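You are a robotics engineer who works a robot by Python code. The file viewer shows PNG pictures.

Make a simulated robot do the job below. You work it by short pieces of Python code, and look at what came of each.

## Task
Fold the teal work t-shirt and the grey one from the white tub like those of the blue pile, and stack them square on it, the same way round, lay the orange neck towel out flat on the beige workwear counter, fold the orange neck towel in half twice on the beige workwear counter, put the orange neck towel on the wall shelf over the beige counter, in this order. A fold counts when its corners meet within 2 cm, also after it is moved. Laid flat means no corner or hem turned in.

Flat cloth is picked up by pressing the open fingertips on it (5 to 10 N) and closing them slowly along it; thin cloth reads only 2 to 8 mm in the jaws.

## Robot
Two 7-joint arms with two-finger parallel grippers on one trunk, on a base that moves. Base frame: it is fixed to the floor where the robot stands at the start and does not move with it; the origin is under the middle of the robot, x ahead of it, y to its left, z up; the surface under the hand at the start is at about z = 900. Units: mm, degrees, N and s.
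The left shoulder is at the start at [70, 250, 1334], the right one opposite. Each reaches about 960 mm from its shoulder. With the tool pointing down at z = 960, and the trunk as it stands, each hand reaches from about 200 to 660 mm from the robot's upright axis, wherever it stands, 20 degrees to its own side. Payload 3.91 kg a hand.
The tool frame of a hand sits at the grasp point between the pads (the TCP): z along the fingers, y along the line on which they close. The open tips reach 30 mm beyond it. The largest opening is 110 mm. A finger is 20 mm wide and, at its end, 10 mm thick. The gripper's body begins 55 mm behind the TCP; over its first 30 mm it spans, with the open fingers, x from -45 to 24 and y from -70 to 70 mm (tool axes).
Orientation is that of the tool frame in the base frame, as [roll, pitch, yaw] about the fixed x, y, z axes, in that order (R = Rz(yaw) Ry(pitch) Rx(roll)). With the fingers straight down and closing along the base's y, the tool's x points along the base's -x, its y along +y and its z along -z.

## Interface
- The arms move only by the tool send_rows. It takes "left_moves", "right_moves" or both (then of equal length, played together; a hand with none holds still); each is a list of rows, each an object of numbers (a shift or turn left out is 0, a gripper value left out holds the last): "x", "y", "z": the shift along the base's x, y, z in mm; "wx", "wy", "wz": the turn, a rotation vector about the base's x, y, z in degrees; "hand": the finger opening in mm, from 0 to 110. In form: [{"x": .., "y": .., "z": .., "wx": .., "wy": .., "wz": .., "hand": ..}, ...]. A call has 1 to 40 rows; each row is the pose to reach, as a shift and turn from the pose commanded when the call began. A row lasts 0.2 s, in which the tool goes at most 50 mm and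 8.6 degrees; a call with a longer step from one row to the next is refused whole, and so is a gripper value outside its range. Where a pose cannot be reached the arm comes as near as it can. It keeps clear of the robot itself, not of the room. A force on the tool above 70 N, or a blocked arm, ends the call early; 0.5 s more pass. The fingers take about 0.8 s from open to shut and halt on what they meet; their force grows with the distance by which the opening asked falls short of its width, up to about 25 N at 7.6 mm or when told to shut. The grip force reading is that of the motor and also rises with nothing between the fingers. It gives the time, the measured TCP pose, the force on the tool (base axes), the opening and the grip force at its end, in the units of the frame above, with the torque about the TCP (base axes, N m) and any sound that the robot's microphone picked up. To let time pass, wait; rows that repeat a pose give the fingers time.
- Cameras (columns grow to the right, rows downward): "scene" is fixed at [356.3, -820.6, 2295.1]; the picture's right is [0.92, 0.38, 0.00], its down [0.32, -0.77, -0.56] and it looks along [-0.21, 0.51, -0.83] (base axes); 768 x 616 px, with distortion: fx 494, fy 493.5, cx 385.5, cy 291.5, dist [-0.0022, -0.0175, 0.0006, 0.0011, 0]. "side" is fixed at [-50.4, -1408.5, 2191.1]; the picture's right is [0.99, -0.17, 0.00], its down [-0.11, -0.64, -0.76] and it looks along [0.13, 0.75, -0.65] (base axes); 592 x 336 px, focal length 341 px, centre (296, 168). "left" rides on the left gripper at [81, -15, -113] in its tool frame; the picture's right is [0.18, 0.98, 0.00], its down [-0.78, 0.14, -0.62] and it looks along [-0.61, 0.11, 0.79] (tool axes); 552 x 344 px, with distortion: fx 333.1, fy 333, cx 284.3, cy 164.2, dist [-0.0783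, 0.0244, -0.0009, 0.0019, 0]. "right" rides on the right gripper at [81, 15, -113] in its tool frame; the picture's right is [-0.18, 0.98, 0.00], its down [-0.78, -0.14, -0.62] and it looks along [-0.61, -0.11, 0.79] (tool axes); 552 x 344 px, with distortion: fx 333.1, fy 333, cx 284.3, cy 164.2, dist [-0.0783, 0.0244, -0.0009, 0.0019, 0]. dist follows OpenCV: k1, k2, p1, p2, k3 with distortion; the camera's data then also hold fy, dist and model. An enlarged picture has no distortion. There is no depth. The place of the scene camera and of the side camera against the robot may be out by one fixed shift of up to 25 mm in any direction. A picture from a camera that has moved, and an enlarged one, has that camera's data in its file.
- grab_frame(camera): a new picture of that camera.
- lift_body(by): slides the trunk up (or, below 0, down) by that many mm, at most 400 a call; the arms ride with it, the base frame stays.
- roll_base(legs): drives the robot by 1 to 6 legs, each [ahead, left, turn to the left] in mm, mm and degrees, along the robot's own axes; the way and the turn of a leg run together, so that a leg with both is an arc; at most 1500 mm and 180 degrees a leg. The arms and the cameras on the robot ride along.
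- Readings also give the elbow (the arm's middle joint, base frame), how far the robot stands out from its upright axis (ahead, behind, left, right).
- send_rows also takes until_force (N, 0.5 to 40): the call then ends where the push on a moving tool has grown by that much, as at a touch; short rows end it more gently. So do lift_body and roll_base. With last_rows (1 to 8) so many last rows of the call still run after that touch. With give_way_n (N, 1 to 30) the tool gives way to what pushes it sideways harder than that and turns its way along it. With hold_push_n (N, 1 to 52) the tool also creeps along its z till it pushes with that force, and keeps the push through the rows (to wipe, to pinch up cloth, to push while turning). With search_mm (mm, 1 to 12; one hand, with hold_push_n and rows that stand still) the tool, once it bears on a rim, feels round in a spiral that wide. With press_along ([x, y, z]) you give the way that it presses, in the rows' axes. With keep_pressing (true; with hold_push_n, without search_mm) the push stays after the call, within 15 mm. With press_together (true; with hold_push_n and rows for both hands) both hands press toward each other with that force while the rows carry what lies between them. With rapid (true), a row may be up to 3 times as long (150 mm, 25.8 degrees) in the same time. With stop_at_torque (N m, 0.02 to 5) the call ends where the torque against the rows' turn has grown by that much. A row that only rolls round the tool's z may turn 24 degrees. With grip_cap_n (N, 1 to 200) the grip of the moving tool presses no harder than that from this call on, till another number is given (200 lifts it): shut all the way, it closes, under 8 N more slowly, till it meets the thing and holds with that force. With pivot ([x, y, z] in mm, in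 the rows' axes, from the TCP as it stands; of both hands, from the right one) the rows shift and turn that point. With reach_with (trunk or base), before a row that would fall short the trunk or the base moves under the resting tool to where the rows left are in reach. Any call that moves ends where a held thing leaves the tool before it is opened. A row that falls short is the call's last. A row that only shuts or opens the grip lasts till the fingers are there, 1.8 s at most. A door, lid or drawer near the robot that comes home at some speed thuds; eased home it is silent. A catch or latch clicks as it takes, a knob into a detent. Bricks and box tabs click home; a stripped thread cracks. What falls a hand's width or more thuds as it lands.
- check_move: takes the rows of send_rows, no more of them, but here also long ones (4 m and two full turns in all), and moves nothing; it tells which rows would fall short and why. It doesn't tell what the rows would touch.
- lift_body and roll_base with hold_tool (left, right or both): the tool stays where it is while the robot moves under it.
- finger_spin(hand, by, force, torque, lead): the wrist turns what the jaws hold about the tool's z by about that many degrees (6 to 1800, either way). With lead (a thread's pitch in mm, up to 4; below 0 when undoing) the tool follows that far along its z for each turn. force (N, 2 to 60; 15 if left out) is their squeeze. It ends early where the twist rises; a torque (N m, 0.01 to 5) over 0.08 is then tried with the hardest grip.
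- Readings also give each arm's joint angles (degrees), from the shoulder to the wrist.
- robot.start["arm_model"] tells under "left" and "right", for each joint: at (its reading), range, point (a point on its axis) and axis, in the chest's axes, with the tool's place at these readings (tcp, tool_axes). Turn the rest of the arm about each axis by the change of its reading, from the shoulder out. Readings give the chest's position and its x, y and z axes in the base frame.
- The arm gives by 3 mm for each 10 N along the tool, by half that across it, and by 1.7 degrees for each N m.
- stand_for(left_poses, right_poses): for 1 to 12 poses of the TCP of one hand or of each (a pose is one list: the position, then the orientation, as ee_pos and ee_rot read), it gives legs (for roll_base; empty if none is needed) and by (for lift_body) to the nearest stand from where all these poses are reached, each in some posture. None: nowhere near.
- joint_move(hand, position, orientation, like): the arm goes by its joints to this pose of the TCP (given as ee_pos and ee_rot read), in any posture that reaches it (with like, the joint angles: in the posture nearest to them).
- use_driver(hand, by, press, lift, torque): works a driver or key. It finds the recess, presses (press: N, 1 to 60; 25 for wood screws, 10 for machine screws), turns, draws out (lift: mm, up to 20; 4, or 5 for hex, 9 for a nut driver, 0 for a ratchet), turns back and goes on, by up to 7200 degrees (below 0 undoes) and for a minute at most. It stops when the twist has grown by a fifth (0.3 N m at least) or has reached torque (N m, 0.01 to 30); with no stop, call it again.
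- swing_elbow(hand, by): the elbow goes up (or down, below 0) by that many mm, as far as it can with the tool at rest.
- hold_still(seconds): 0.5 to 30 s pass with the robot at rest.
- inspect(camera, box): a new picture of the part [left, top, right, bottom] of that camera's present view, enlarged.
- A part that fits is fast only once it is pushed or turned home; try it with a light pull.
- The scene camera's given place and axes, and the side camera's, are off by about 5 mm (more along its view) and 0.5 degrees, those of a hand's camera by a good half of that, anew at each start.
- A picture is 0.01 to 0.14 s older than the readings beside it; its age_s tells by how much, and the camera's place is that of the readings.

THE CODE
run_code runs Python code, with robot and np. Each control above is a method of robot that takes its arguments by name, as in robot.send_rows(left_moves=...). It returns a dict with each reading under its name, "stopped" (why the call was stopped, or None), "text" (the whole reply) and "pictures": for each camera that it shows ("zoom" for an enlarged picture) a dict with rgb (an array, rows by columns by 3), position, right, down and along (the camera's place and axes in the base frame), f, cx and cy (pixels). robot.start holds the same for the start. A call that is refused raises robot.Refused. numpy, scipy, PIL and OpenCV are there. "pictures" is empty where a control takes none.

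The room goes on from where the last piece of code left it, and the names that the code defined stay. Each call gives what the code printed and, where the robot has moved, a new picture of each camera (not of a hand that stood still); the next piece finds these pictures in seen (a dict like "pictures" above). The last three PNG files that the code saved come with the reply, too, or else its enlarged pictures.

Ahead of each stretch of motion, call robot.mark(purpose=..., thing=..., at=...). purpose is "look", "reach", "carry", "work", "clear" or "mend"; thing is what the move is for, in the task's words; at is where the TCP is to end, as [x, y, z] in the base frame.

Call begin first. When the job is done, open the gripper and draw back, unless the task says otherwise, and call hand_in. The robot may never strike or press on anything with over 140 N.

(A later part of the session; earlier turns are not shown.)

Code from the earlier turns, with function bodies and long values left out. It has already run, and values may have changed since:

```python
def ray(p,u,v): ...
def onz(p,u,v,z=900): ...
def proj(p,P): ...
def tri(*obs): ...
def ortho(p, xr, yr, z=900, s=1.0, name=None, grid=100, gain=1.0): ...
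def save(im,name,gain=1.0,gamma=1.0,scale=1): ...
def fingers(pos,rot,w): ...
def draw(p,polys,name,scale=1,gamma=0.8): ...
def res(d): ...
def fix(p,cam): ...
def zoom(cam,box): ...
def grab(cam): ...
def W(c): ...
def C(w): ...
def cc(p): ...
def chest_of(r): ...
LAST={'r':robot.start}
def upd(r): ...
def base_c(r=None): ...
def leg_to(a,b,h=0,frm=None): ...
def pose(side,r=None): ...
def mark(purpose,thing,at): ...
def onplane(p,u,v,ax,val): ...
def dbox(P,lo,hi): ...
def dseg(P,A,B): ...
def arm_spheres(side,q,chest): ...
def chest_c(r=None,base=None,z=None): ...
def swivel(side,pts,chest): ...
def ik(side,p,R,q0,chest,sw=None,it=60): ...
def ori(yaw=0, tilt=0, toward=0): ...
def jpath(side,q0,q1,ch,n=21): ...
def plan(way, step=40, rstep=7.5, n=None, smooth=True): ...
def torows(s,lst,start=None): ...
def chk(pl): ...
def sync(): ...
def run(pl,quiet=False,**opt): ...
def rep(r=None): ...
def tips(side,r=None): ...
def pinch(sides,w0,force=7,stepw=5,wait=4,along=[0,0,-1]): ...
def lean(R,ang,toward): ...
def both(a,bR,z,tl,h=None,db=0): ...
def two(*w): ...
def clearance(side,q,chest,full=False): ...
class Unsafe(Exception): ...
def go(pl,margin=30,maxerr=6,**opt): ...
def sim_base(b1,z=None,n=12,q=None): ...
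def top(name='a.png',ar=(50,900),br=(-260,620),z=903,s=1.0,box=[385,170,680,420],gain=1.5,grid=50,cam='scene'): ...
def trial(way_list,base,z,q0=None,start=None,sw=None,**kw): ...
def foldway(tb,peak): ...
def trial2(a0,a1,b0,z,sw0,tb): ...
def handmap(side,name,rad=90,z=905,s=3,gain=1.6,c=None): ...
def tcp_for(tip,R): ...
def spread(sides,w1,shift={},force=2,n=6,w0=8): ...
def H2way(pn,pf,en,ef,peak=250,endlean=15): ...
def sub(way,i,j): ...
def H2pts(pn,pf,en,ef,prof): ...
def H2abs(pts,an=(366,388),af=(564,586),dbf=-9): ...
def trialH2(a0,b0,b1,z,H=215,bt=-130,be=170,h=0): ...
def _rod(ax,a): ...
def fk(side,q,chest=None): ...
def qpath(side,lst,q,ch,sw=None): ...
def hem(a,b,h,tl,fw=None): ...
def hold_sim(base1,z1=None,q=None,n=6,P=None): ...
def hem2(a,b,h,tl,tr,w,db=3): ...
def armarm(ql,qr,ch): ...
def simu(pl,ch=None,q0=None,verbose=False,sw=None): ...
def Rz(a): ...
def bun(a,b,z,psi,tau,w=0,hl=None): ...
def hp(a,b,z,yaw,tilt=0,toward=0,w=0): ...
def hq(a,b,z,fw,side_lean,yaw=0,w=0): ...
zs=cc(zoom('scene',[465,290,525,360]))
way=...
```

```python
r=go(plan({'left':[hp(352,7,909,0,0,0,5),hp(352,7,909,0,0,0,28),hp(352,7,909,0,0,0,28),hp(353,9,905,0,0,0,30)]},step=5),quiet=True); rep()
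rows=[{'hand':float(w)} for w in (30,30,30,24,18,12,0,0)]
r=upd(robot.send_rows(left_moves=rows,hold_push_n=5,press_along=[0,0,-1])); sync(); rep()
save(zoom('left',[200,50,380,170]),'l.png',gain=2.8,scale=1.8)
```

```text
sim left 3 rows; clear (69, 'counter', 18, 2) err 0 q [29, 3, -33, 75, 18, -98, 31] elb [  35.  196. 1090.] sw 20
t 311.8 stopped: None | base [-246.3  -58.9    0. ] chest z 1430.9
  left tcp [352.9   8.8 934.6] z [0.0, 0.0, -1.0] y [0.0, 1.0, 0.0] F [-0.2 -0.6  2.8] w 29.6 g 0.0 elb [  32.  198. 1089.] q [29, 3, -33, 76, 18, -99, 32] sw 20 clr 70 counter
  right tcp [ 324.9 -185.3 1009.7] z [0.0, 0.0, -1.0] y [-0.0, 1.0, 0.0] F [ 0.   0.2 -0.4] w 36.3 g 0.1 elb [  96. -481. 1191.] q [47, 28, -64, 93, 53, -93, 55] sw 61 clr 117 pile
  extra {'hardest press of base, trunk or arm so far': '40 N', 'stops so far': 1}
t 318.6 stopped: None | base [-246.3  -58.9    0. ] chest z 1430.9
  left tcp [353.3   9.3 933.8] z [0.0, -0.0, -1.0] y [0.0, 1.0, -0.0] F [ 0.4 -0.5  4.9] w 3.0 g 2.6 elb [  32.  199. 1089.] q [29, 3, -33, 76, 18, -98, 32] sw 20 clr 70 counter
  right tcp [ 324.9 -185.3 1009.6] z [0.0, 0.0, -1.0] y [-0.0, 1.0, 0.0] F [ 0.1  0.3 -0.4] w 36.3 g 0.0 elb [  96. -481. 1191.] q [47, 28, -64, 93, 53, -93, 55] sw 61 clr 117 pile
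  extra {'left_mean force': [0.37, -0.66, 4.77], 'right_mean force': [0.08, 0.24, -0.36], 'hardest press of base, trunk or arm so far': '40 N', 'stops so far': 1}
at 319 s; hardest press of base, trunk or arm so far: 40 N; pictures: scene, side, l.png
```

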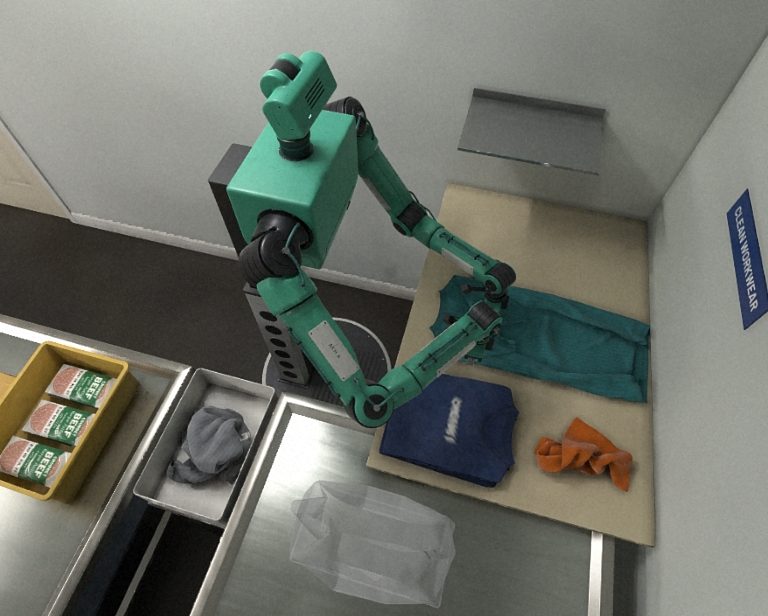

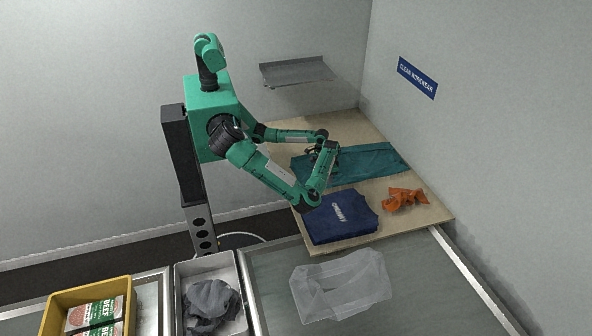

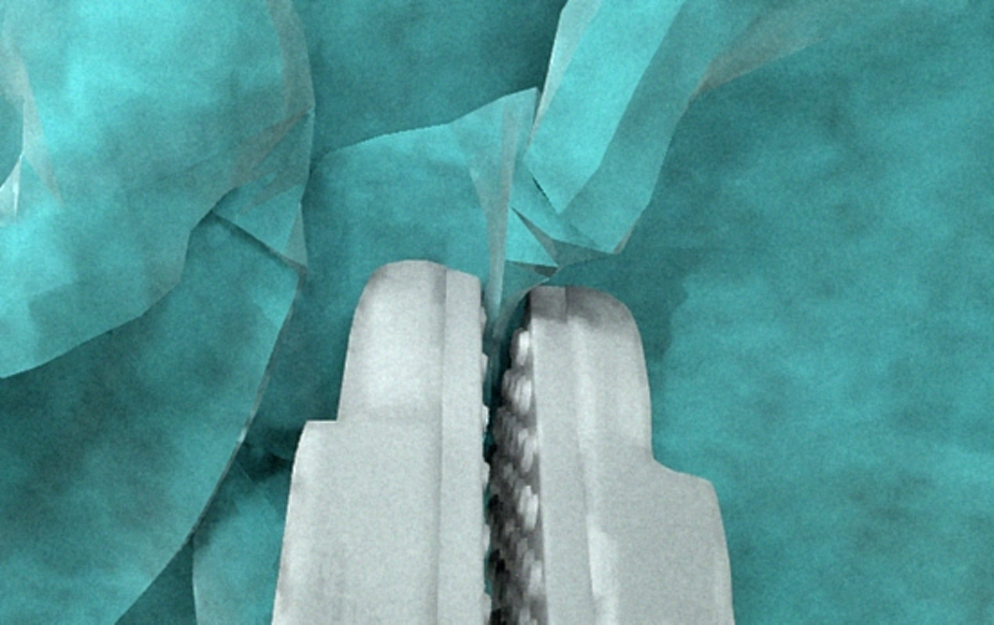

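```python
print(LAST['r']['text'][850:])
r=upd(robot.hold_still(seconds=0.5)); rep()
```

```text
ition: [-231.0, -90.8, 1430.9]
chest axes: [[0.9921, 0.1257, -0.0035], [-0.1257, 0.9921, 0.0006], [0.0035, -0.0002, 1.0]]
hardest press of base, trunk or arm so far: 40 N
stops so far: 1
t 319.1 stopped: None | base [-246.3  -58.9    0. ] chest z 1430.9
  left tcp [353.3   9.3 933.8] z [0.0, -0.0, -1.0] y [0.0, 1.0, -0.0] F [ 0.4 -0.6  4.8] w 3.0 g 2.9 elb [  32.  199. 1089.] q [29, 3, -33, 76, 18, -98, 32] sw 20 clr 70 counter
  right tcp [ 324.9 -185.3 1009.6] z [0.0, 0.0, -1.0] y [-0.0, 1.0, 0.0] F [ 0.   0.3 -0.5] w 36.3 g 0.1 elb [  96. -481. 1191.] q [47, 28, -64, 93, 53, -93, 55] sw 61 clr 117 pile
  extra {'left_mean force': [0.47, -0.44, 4.87], 'right_mean force': [0.02, 0.2, -0.33], 'hardest press of base, trunk or arm so far': '40 N', 'stops so far': 1}
at 319 s; hardest press of base, trunk or arm so far: 40 N; pictures: scene, side
```

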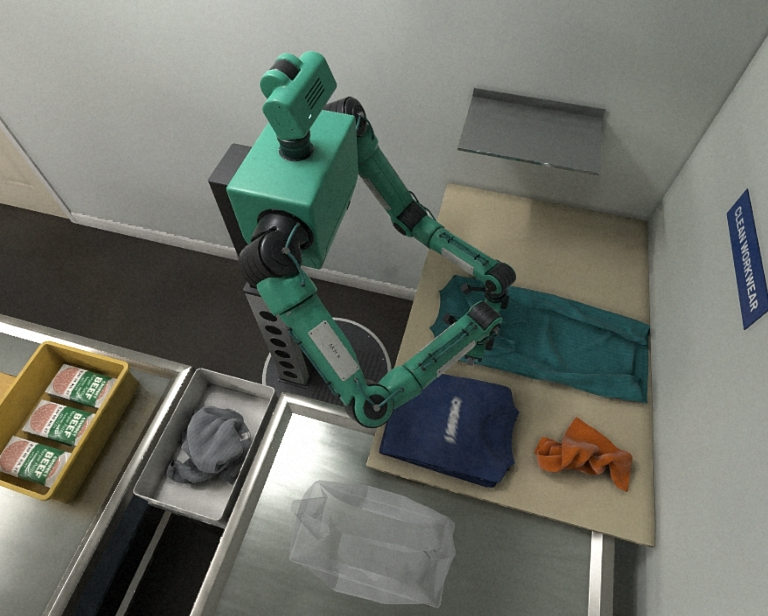

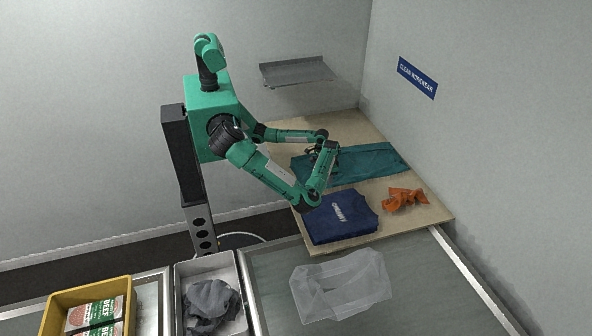

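```python
r=upd(robot.send_rows(left_moves=[{'z':2.,'hand':0.},{'z':3.,'hand':0.},{'z':3.,'hand':0.},{'z':3.,'hand':0.}],grip_cap_n=200)); sync(); rep()
save(zoom('left',[200,50,380,170]),'l.png',gain=2.8,scale=1.8)
```

```text
t 320.5 stopped: None | base [-246.3  -58.9    0. ] chest z 1430.9
  left tcp [352.9   9.8 935.2] z [-0.0, -0.0, -1.0] y [-0.0, 1.0, 0.0] F [ 0.6 -0.3  1.5] w 1.9 g 25.1 elb [  32.  199. 1089.] q [29, 3, -33, 76, 18, -99, 32] sw 20 clr 71 counter
  right tcp [ 325.  -185.1 1009.6] z [0.0, 0.0, -1.0] y [-0.0, 1.0, 0.0] F [ 0.2  0.3 -0.3] w 36.3 g 0.1 elb [  96. -481. 1191.] q [47, 28, -64, 93, 53, -93, 55] sw 61 clr 117 pile
  extra {'left_mean force': [0.49, -0.21, 1.82], 'right_mean force': [0.04, 0.23, -0.35], 'hardest press of base, trunk or arm so far': '40 N', 'stops so far': 1}
at 321 s; hardest press of base, trunk or arm so far: 40 N; pictures: scene, side, l.png
```

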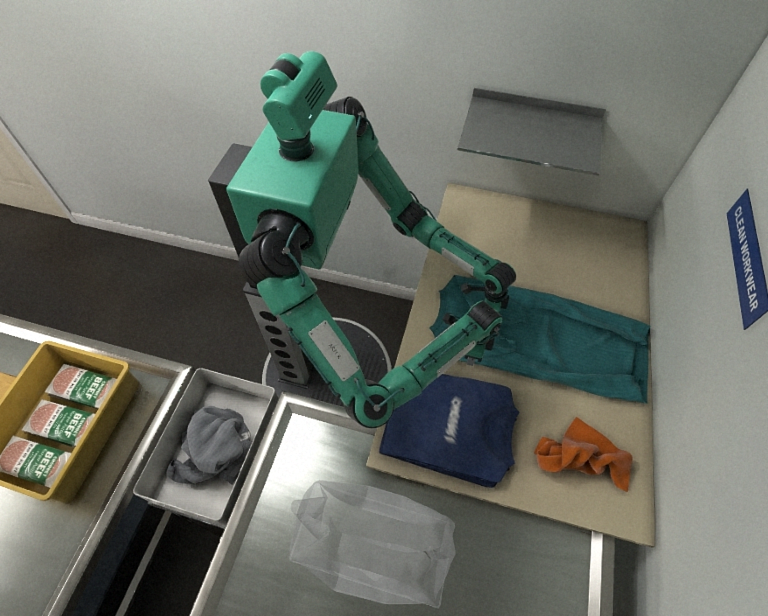

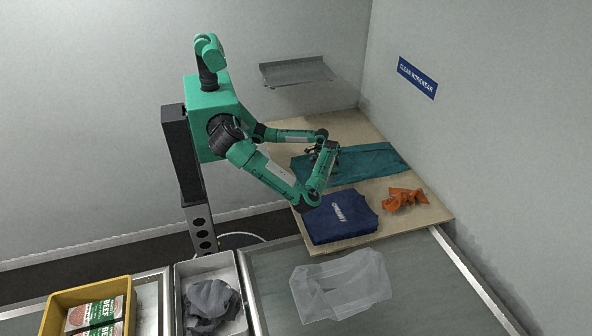

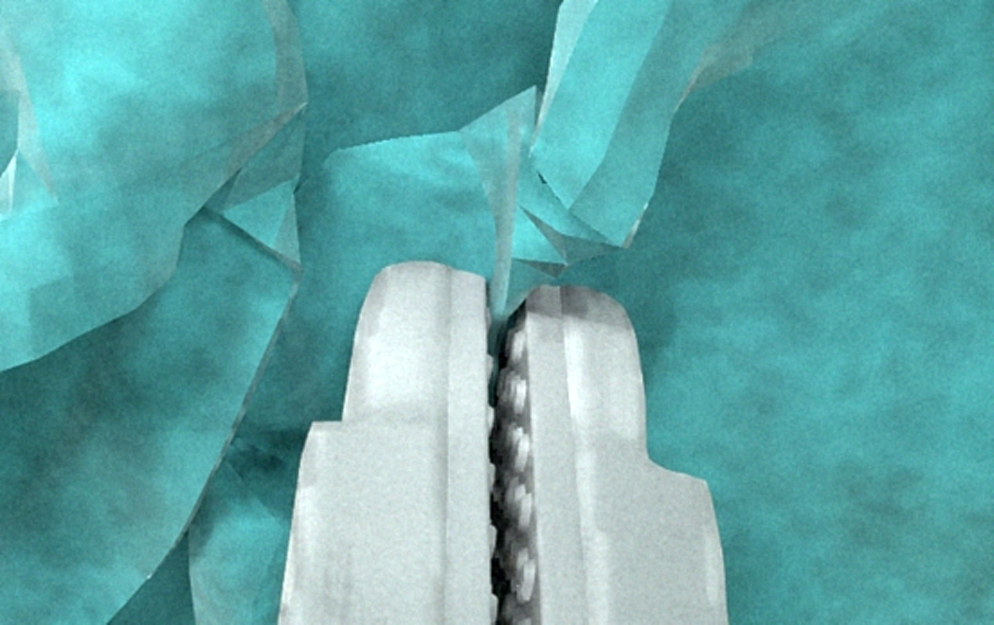

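```python
mark('work','teal work t-shirt',[352,190,1005])
way=two((hp(352,18,950,0,0,0,0),hp(325,-180,980,0,0,0,40)),(hp(352,100,1000,0,3,0,0),hp(330,-120,975,0,0,0,44)),(hp(352,190,978,0,5,0,0),hp(333,-32,955,0,0,0,44)))
r=go(plan(way,step=30),margin=25)
pR=handmap('right','r.png',rad=80,z=915,s=4,c=[360,-40,0],gain=1.9)
save(zoom('side',[270,125,360,200]),'s2.png',gain=1.5,scale=1.6)
```

```text
sim left 8 rows; clear (99, 'shelf', 11, 7) err 0 q [25, 20, -22, 93, 26, -104, 22] elb [   1.  319. 1096.] sw 29
 sim right 8 rows; clear (116, 'pile', 18, 0) err 0 q [50, 8, -69, 76, 48, -92, 60] elb [ 135. -345. 1177.] sw 54
 arm-arm (56, 18, 17, 1)
t 323.3 stopped: None | base [-246.3  -58.9    0. ] chest z 1431.7
  left tcp [ 348.9  190.4 1007. ] z [0.09, -0.0, -1.0] y [0.0, 1.0, 0.0] F [0.2 0.1 0.6] w 1.9 g 24.7 elb [  -4.  319. 1095.] q [24, 20, -22, 94, 26, -104, 22] sw 29 clr 98 shelf
  right tcp [333.1 -30.7 985. ] z [0.0, 0.0, -1.0] y [-0.0, 1.0, 0.0] F [-0.3  0.2 -0.4] w 44.4 g 0.1 elb [ 132. -346. 1178.] q [49, 8, -69, 77, 48, -92, 60] sw 54 clr 120 counter
  extra {'hardest press of base, trunk or arm so far': '40 N', 'stops so far': 1}
right tips [333.1 -30.7 955. ]
at 324 s; hardest press of base, trunk or arm so far: 40 N; pictures: scene, right, left, side, r.png, s2.png
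```

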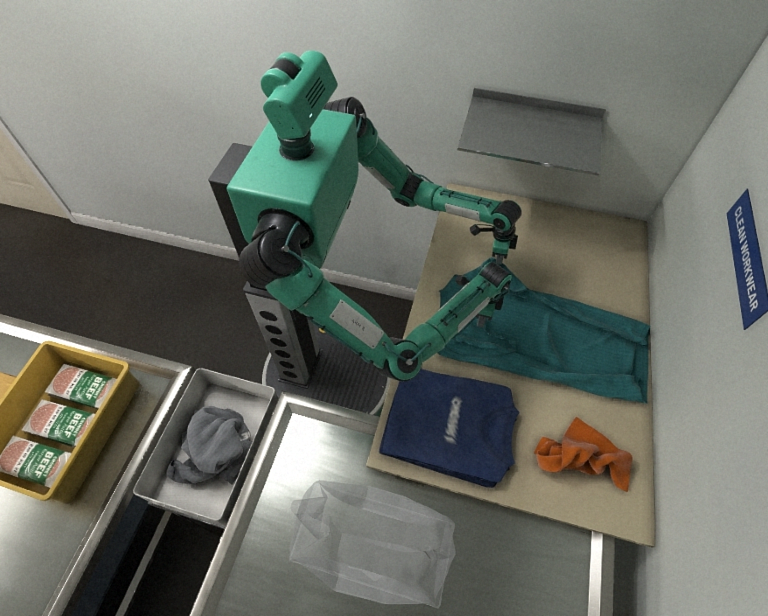

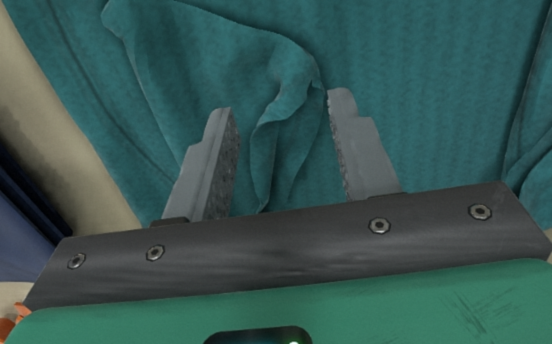

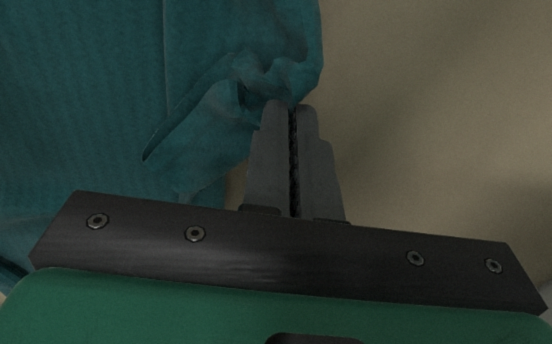

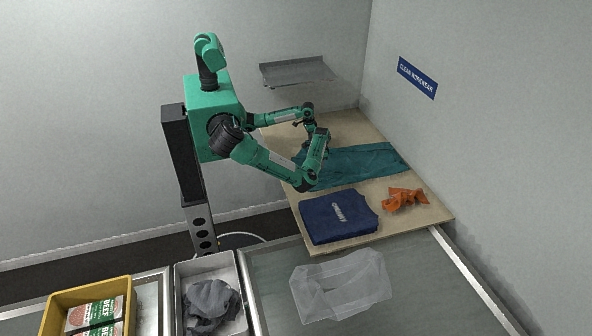

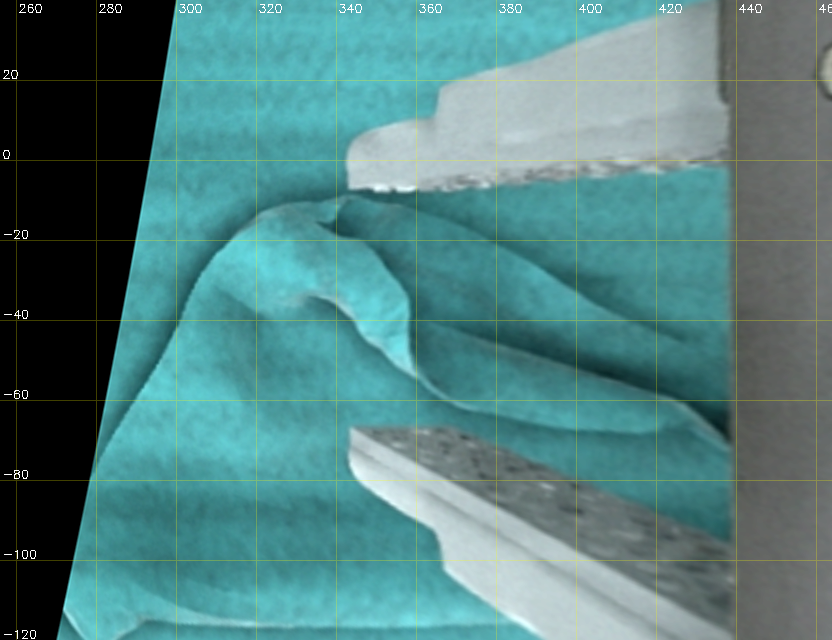

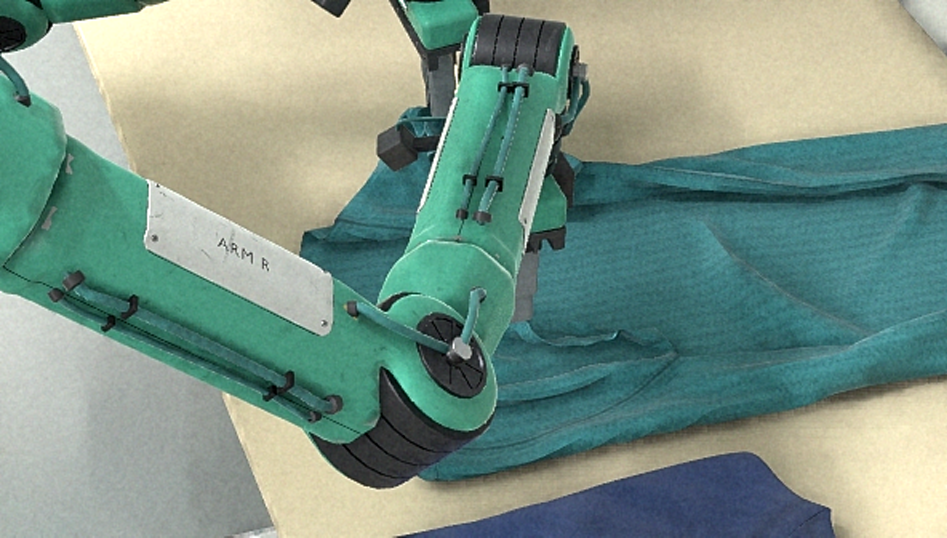

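```python
mark('reach','teal work t-shirt',[334,-24,937])
r=go(plan({'right':[hp(334,-24,935,0,0,0,44),hp(334,-24,907.5,0,0,0,44)]},step=20),margin=25)
rows=[{'hand':float(w)} for w in (36,28,20,12,0,0)]
r=upd(robot.send_rows(right_moves=rows)); sync(); rep()
save(zoom('right',[160,10,400,190]),'r.png',gain=1.8,scale=1.8)
```

```text
sim right 3 rows; clear (72, 'counter', 18, 2) err 0 q [47, 5, -70, 69, 46, -86, 58] elb [ 125. -328. 1166.] sw 54
t 325.5 stopped: None | base [-246.3  -58.9    0. ] chest z 1431.6
  left tcp [ 349.   190.5 1006.8] z [0.09, -0.0, -1.0] y [0.0, 1.0, 0.0] F [ 0.3 -0.1  0.7] w 1.9 g 24.8 elb [  -4.  319. 1095.] q [24, 20, -22, 94, 26, -104, 22] sw 29 clr 98 shelf
  right tcp [334. -25. 938.] z [-0.0, 0.0, -1.0] y [0.0, 1.0, 0.0] F [0.  0.  0.2] w 44.4 g 0.0 elb [ 122. -331. 1165.] q [47, 6, -70, 70, 45, -87, 58] sw 53 clr 74 counter
  extra {'hardest press of base, trunk or arm so far': '40 N', 'stops so far': 1}
t 332.5 stopped: None | base [-246.3  -58.9    0. ] chest z 1431.7
  left tcp [ 348.9  190.4 1006.8] z [0.09, -0.0, -1.0] y [0.0, 1.0, 0.0] F [ 0.3 -0.   0.7] w 1.9 g 24.9 elb [  -4.  319. 1095.] q [24, 20, -22, 94, 26, -104, 22] sw 29 clr 98 shelf
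  right tcp [334.2 -25.2 937.8] z [-0.0, 0.0, -1.0] y [0.0, 1.0, 0.0] F [-0.4  0.  -0.1] w 4.1 g 6.4 elb [ 122. -332. 1164.] q [47, 6, -70, 70, 45, -87, 58] sw 53 clr 74 counter
  extra {'left_mean force': [0.28, -0.05, 0.73], 'right_mean force': [-0.38, -0.14, 0.04], 'hardest press of base, trunk or arm so far': '40 N', 'stops so far': 1}
at 333 s; hardest press of base, trunk or arm so far: 40 N; pictures: scene, right, side, r.png
```

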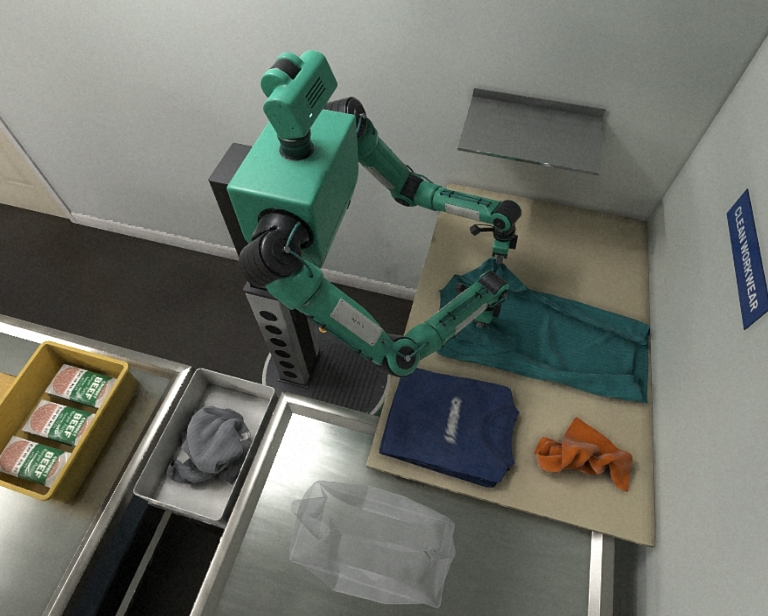

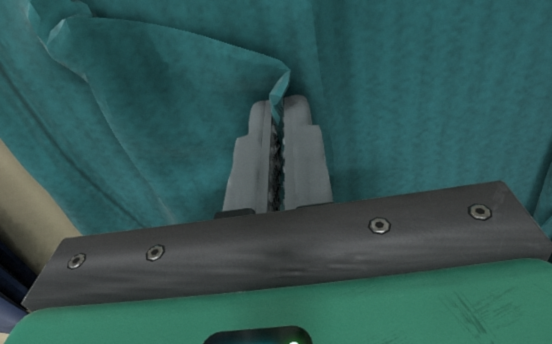

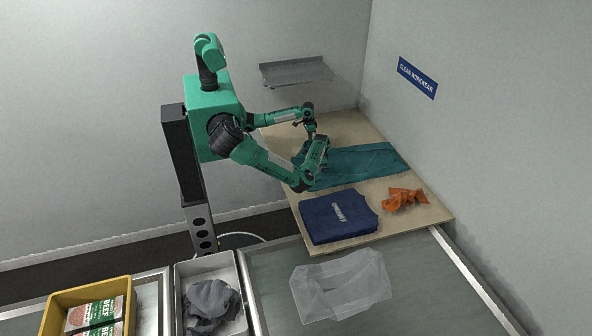

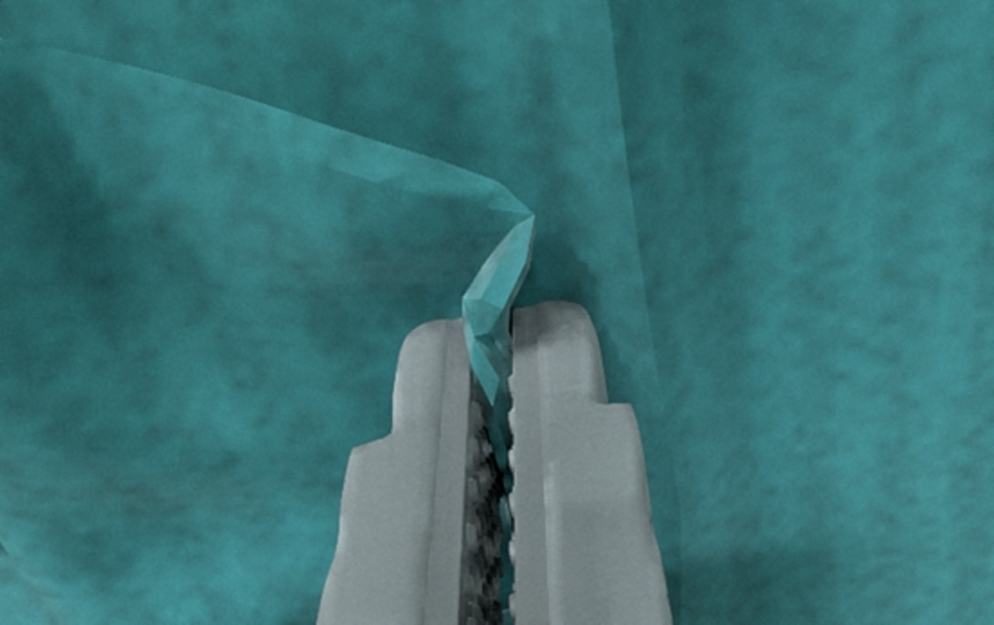

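```python
mark('work','teal work t-shirt',[336,45,942])
way={'right':[hq(334,-22,940,0,0),hq(335,5,965,0,8),hq(336,38,945,0,16),hq(336,48,914,0,20)]}
r=go(plan(way,step=20),margin=25,grip_cap_n=200)
p=top('a.png',ar=(50,880),br=(-300,280),s=1.2,box=[385,200,690,440])
ps=zoom('side',[280,125,420,205]); ortho(cc(ps),(50,880),(-300,280),903,1.2,'b.png',gain=1.5,grid=50)
```

```text
sim right 7 rows; clear (59, 'counter', 18, 6) err 0 q [43, 4, -63, 68, 51, -73, 51] elb [ 106. -317. 1145.] sw 45
 arm-arm (38, 18, 17, 4)
t 335.5 stopped: None | base [-246.2  -58.9    0. ] chest z 1431.3
  left tcp [ 349.   190.4 1006.9] z [0.09, -0.0, -1.0] y [0.0, 1.0, 0.0] F [ 0.3 -0.1  0.9] w 1.9 g 24.9 elb [  -4.  319. 1094.] q [24, 20, -22, 94, 26, -104, 22] sw 29 clr 99 shelf
  right tcp [336.2  37.7 941.7] z [-0.0, 0.34, -0.94] y [0.0, 0.94, 0.34] F [ 0.3 -0.3 -0.4] w 4.1 g 6.2 elb [ 104. -318. 1144.] q [43, 4, -63, 69, 51, -73, 52] sw 45 clr 60 counter
  extra {'hardest press of base, trunk or arm so far': '40 N', 'stops so far': 1}
at 336 s; hardest press of base, trunk or arm so far: 40 N; pictures: scene, right, side, a.png, b.png
```

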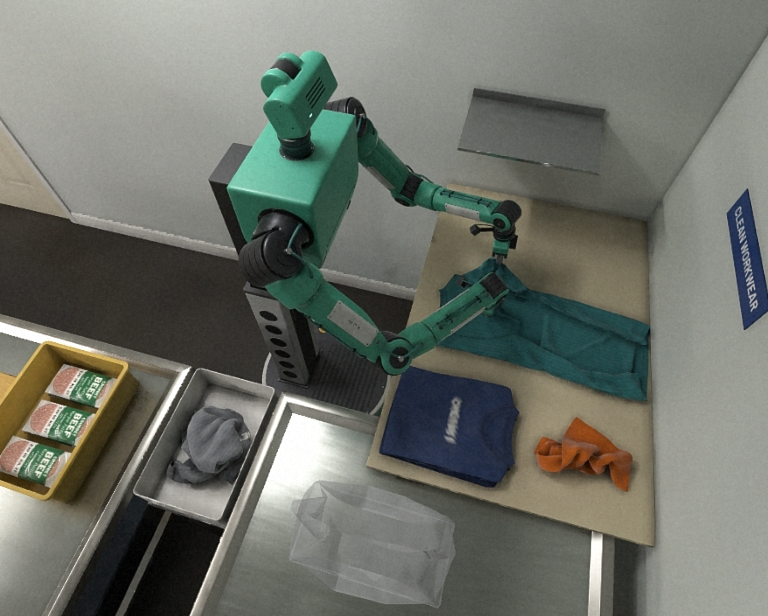

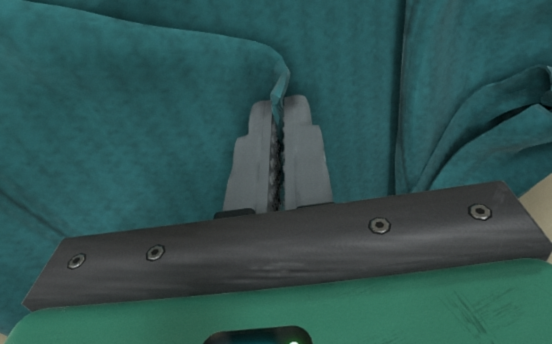

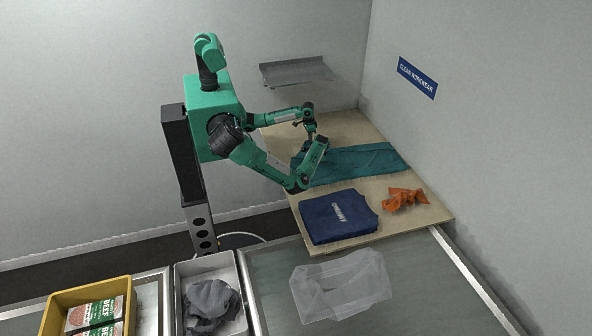

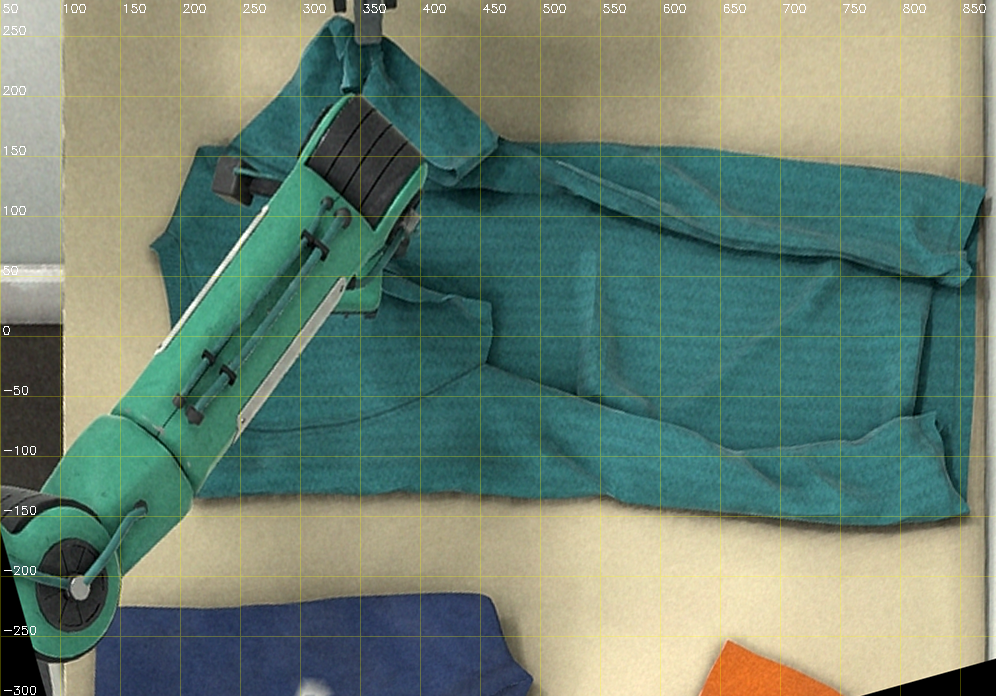

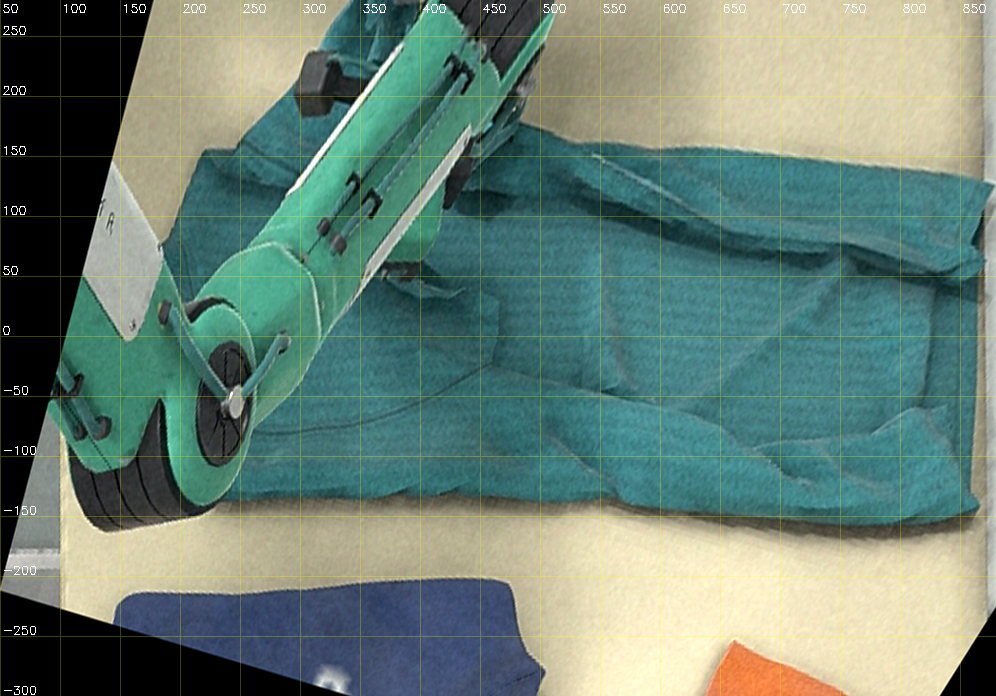

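```python
mark('clear','teal work t-shirt',[300,-230,1010])
pl=plan({'right':[hq(336,47,912,0,20,0,24)]}); pl['right']*=2
go(pl,margin=20,quiet=True)
r=go(plan({'right':[hq(336,40,950,0,16,0,24),hq(320,-60,990,0,8,0,30),hq(280,-215,990,0,0,0,36)]},step=40),margin=25,quiet=True)
mark('work','teal work t-shirt',[346,-32,945])
way={'left':[hq(351,130,1015,4,0),hq(349,60,1010,2,-6),hq(346,-10,965,0,-14),hq(345,-38,920,0,-18)]}
r=go(plan(way,step=28),margin=25)
p=top('a.png',ar=(50,880),br=(-300,280),s=1.2,box=[385,200,690,440])
ps=zoom('side',[280,125,420,205]); ortho(cc(ps),(50,880),(-300,280),903,1.2,'b.png',gain=1.5,grid=50)
```

```text
sim right 2 rows; clear (57, 'counter', 18, 1) err 0 q [43, 4, -63, 68, 51, -73, 51] elb [ 105. -317. 1144.] sw 45
 arm-arm (49, 18, 17, 0)
 sim right 8 rows; clear (100, 'counter', 18, 0) err 0 q [43, 34, -62, 102, 53, -95, 57] elb [  67. -517. 1189.] sw 62
 arm-arm (35, 18, 17, 0)
 sim left 10 rows; clear (67, 'counter', 17, 9) err 0 q [25, 0, -25, 78, 27, -93, 27] elb [  12.  183. 1077.] sw 12
t 341.9 stopped: None | base [-246.3  -58.9    0. ] chest z 1430.8
  left tcp [345.3 -28.7 948.4] z [-0.0, -0.31, -0.95] y [0.0, 0.95, -0.31] F [-0.  -0.3  0.6] w 1.9 g 25.2 elb [   9.  183. 1076.] q [25, 0, -25, 79, 27, -94, 27] sw 12 clr 70 counter
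  right tcp [ 279.8 -216.4 1018.3] z [0.0, 0.0, -1.0] y [0.0, 1.0, 0.0] F [-0.1  0.4 -0.6] w 35.5 g 0.0 elb [  65. -521. 1190.] q [43, 34, -63, 103, 53, -95, 58] sw 62 clr 127 pile
  extra {'hardest press of base, trunk or arm so far': '40 N', 'stops so far': 1}
at 342 s; hardest press of base, trunk or arm so far: 40 N; pictures: scene, right, left, side, a.png, b.png
```

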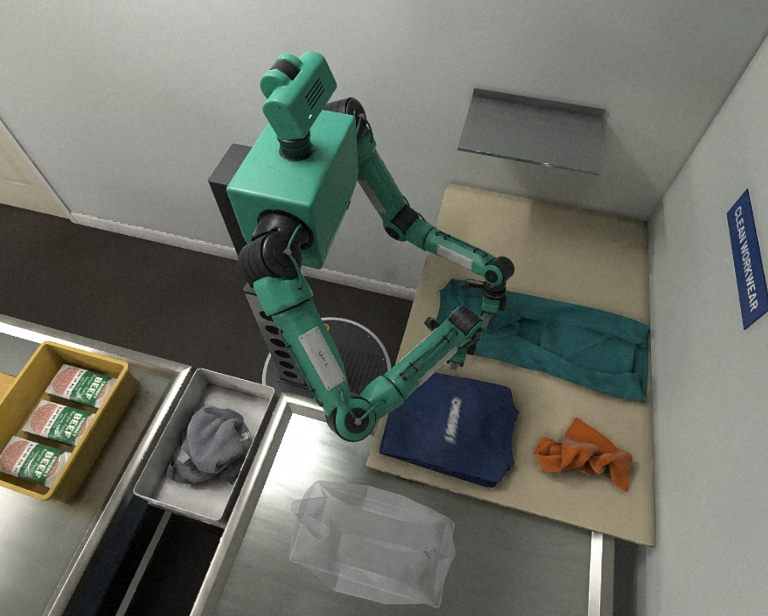

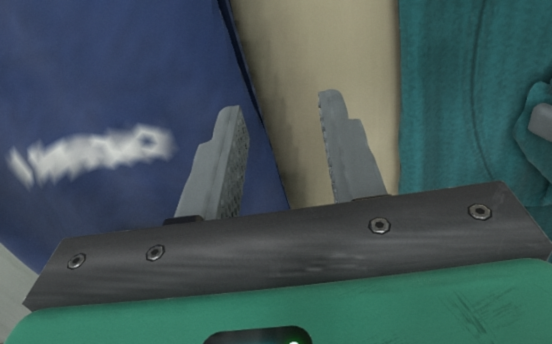

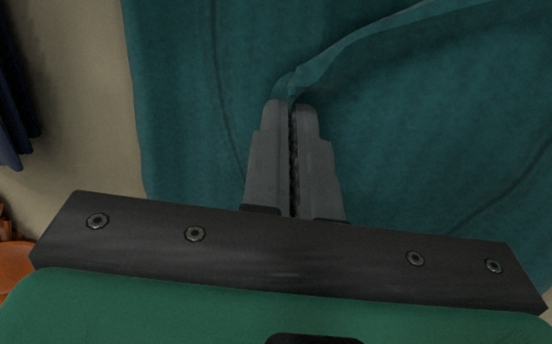

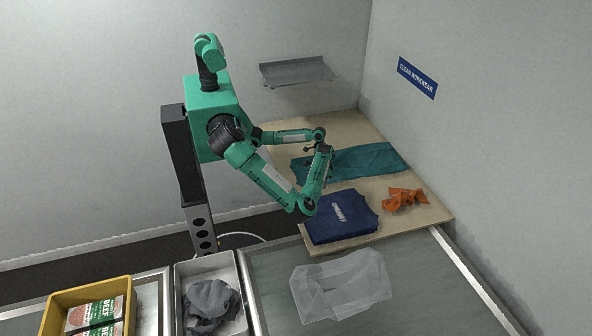

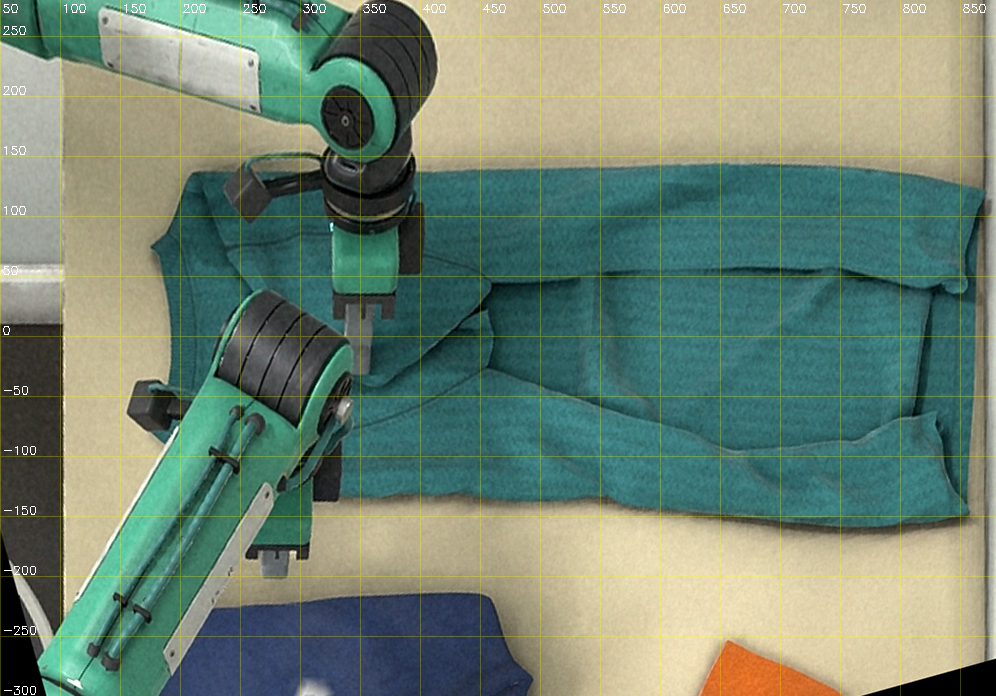

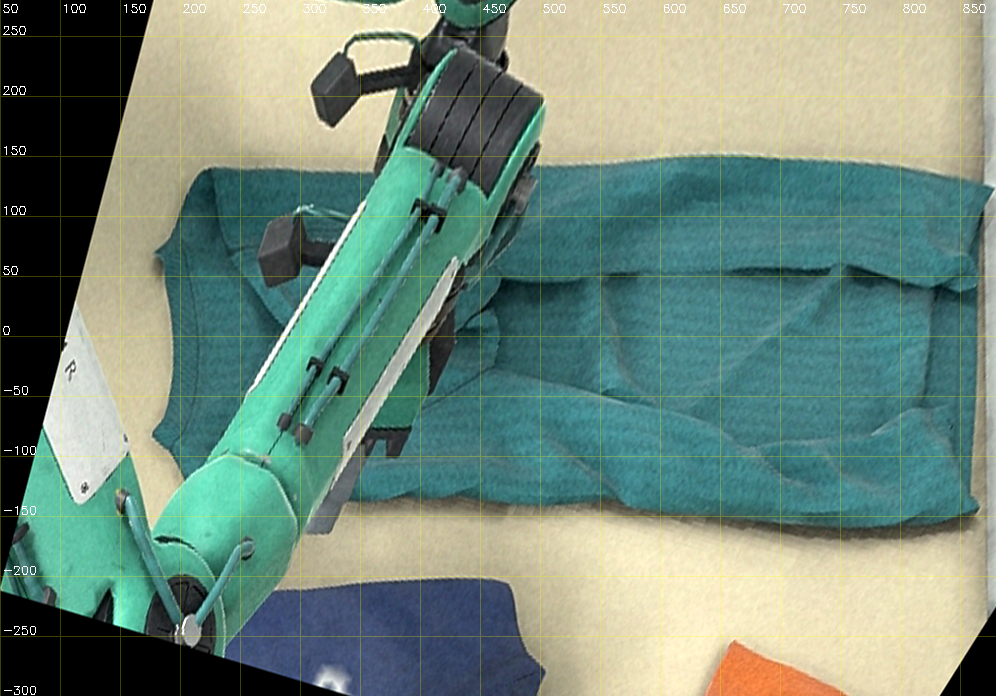

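```python
mark('clear','teal work t-shirt',[295,95,960])
pl=plan({'left':[hq(345,-38,914,0,-18,0,24)]}); pl['left']*=2
go(pl,margin=20,quiet=True)
way=two((hq(345,-30,950,0,-14,0,24),hq(285,-200,980,0,0,0,30)),(hq(300,92,950,0,0,0,24),hq(295,-100,950,0,0,0,24)),(hq(295,95,908,0,0,0,24),hq(295,-98,910,0,0,0,24)))
r=go(plan(way,step=35),margin=25)
mark('work','teal work t-shirt',[150,95,937])
d=W([-145,0,0]); rows=[{'hand':24.}]*3+[dict(x=float(d[0]*t),y=float(d[1]*t),z=0.) for t in (0.06,0.2,0.38,0.56,0.74,0.9,1)]
r=upd(robot.send_rows(left_moves=rows,right_moves=rows,hold_push_n=4,press_along=[0,0,-1])); sync(); rep()
p=top('a.png',ar=(0,830),br=(-300,280),s=1.2,box=[370,200,690,440])
save(zoom('side',[265,130,345,200]),'s2.png',gain=1.5,scale=1.6)
```

```text
sim left 2 rows; clear (61, 'counter', 17, 0) err 0 q [25, 0, -25, 78, 27, -92, 27] elb [  10.  182. 1076.] sw 12
 sim left 6 rows; clear (72, 'counter', 17, 5) err 0 q [19, 12, -29, 91, 20, -102, 29] elb [ -28.  265. 1067.] sw 23
 sim right 6 rows; clear (74, 'counter', 17, 5) err 0 q [43, 17, -69, 85, 45, -89, 60] elb [  96. -410. 1152.] sw 56
 arm-arm (44, 18, 17, 4)
t 345.3 stopped: None | base [-246.3  -58.9    0. ] chest z 1430.3
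  left tcp [294.9  96.3 937.5] z [0.0, -0.01, -1.0] y [-0.01, 1.0, -0.01] F [0.1 0.1 0.7] w 24.1 g 0.1 elb [ -33.  266. 1065.] q [19, 12, -28, 92, 20, -102, 29] sw 23 clr 73 counter
  right tcp [295.2 -97.7 940.9] z [-0.0, -0.01, -1.0] y [0.0, 1.0, -0.01] F [-0.4 -0.2 -0.2] w 23.7 g 0.0 elb [  94. -411. 1152.] q [43, 17, -69, 86, 45, -89, 60] sw 56 clr 77 counter
  extra {'hardest press of base, trunk or arm so far': '40 N', 'stops so far': 1}
t 347.8 stopped: None | base [-246.2  -58.9    0. ] chest z 1430.5
  left tcp [149.8  95.2 933. ] z [0.01, -0.0, -1.0] y [-0.01, 1.0, -0.0] F [ 0.7 -0.5  4.5] w 24.1 g 0.0 elb [-153.  301. 1046.] q [1, 17, -30, 114, 16, -105, 36] sw 21 clr 69 counter
  right tcp [151.2 -97.7 936.2] z [0.0, -0.0, -1.0] y [0.0, 1.0, -0.0] F [ 0.6 -0.1  4.6] w 23.7 g 0.0 elb [  30. -448. 1115.] q [32, 23, -73, 107, 37, -94, 74] sw 50 clr 72 counter
  extra {'hardest press of base, trunk or arm so far': '40 N', 'stops so far': 1}
at 350 s; hardest press of base, trunk or arm so far: 40 N; pictures: scene, right, left, side, a.png, s2.png
```

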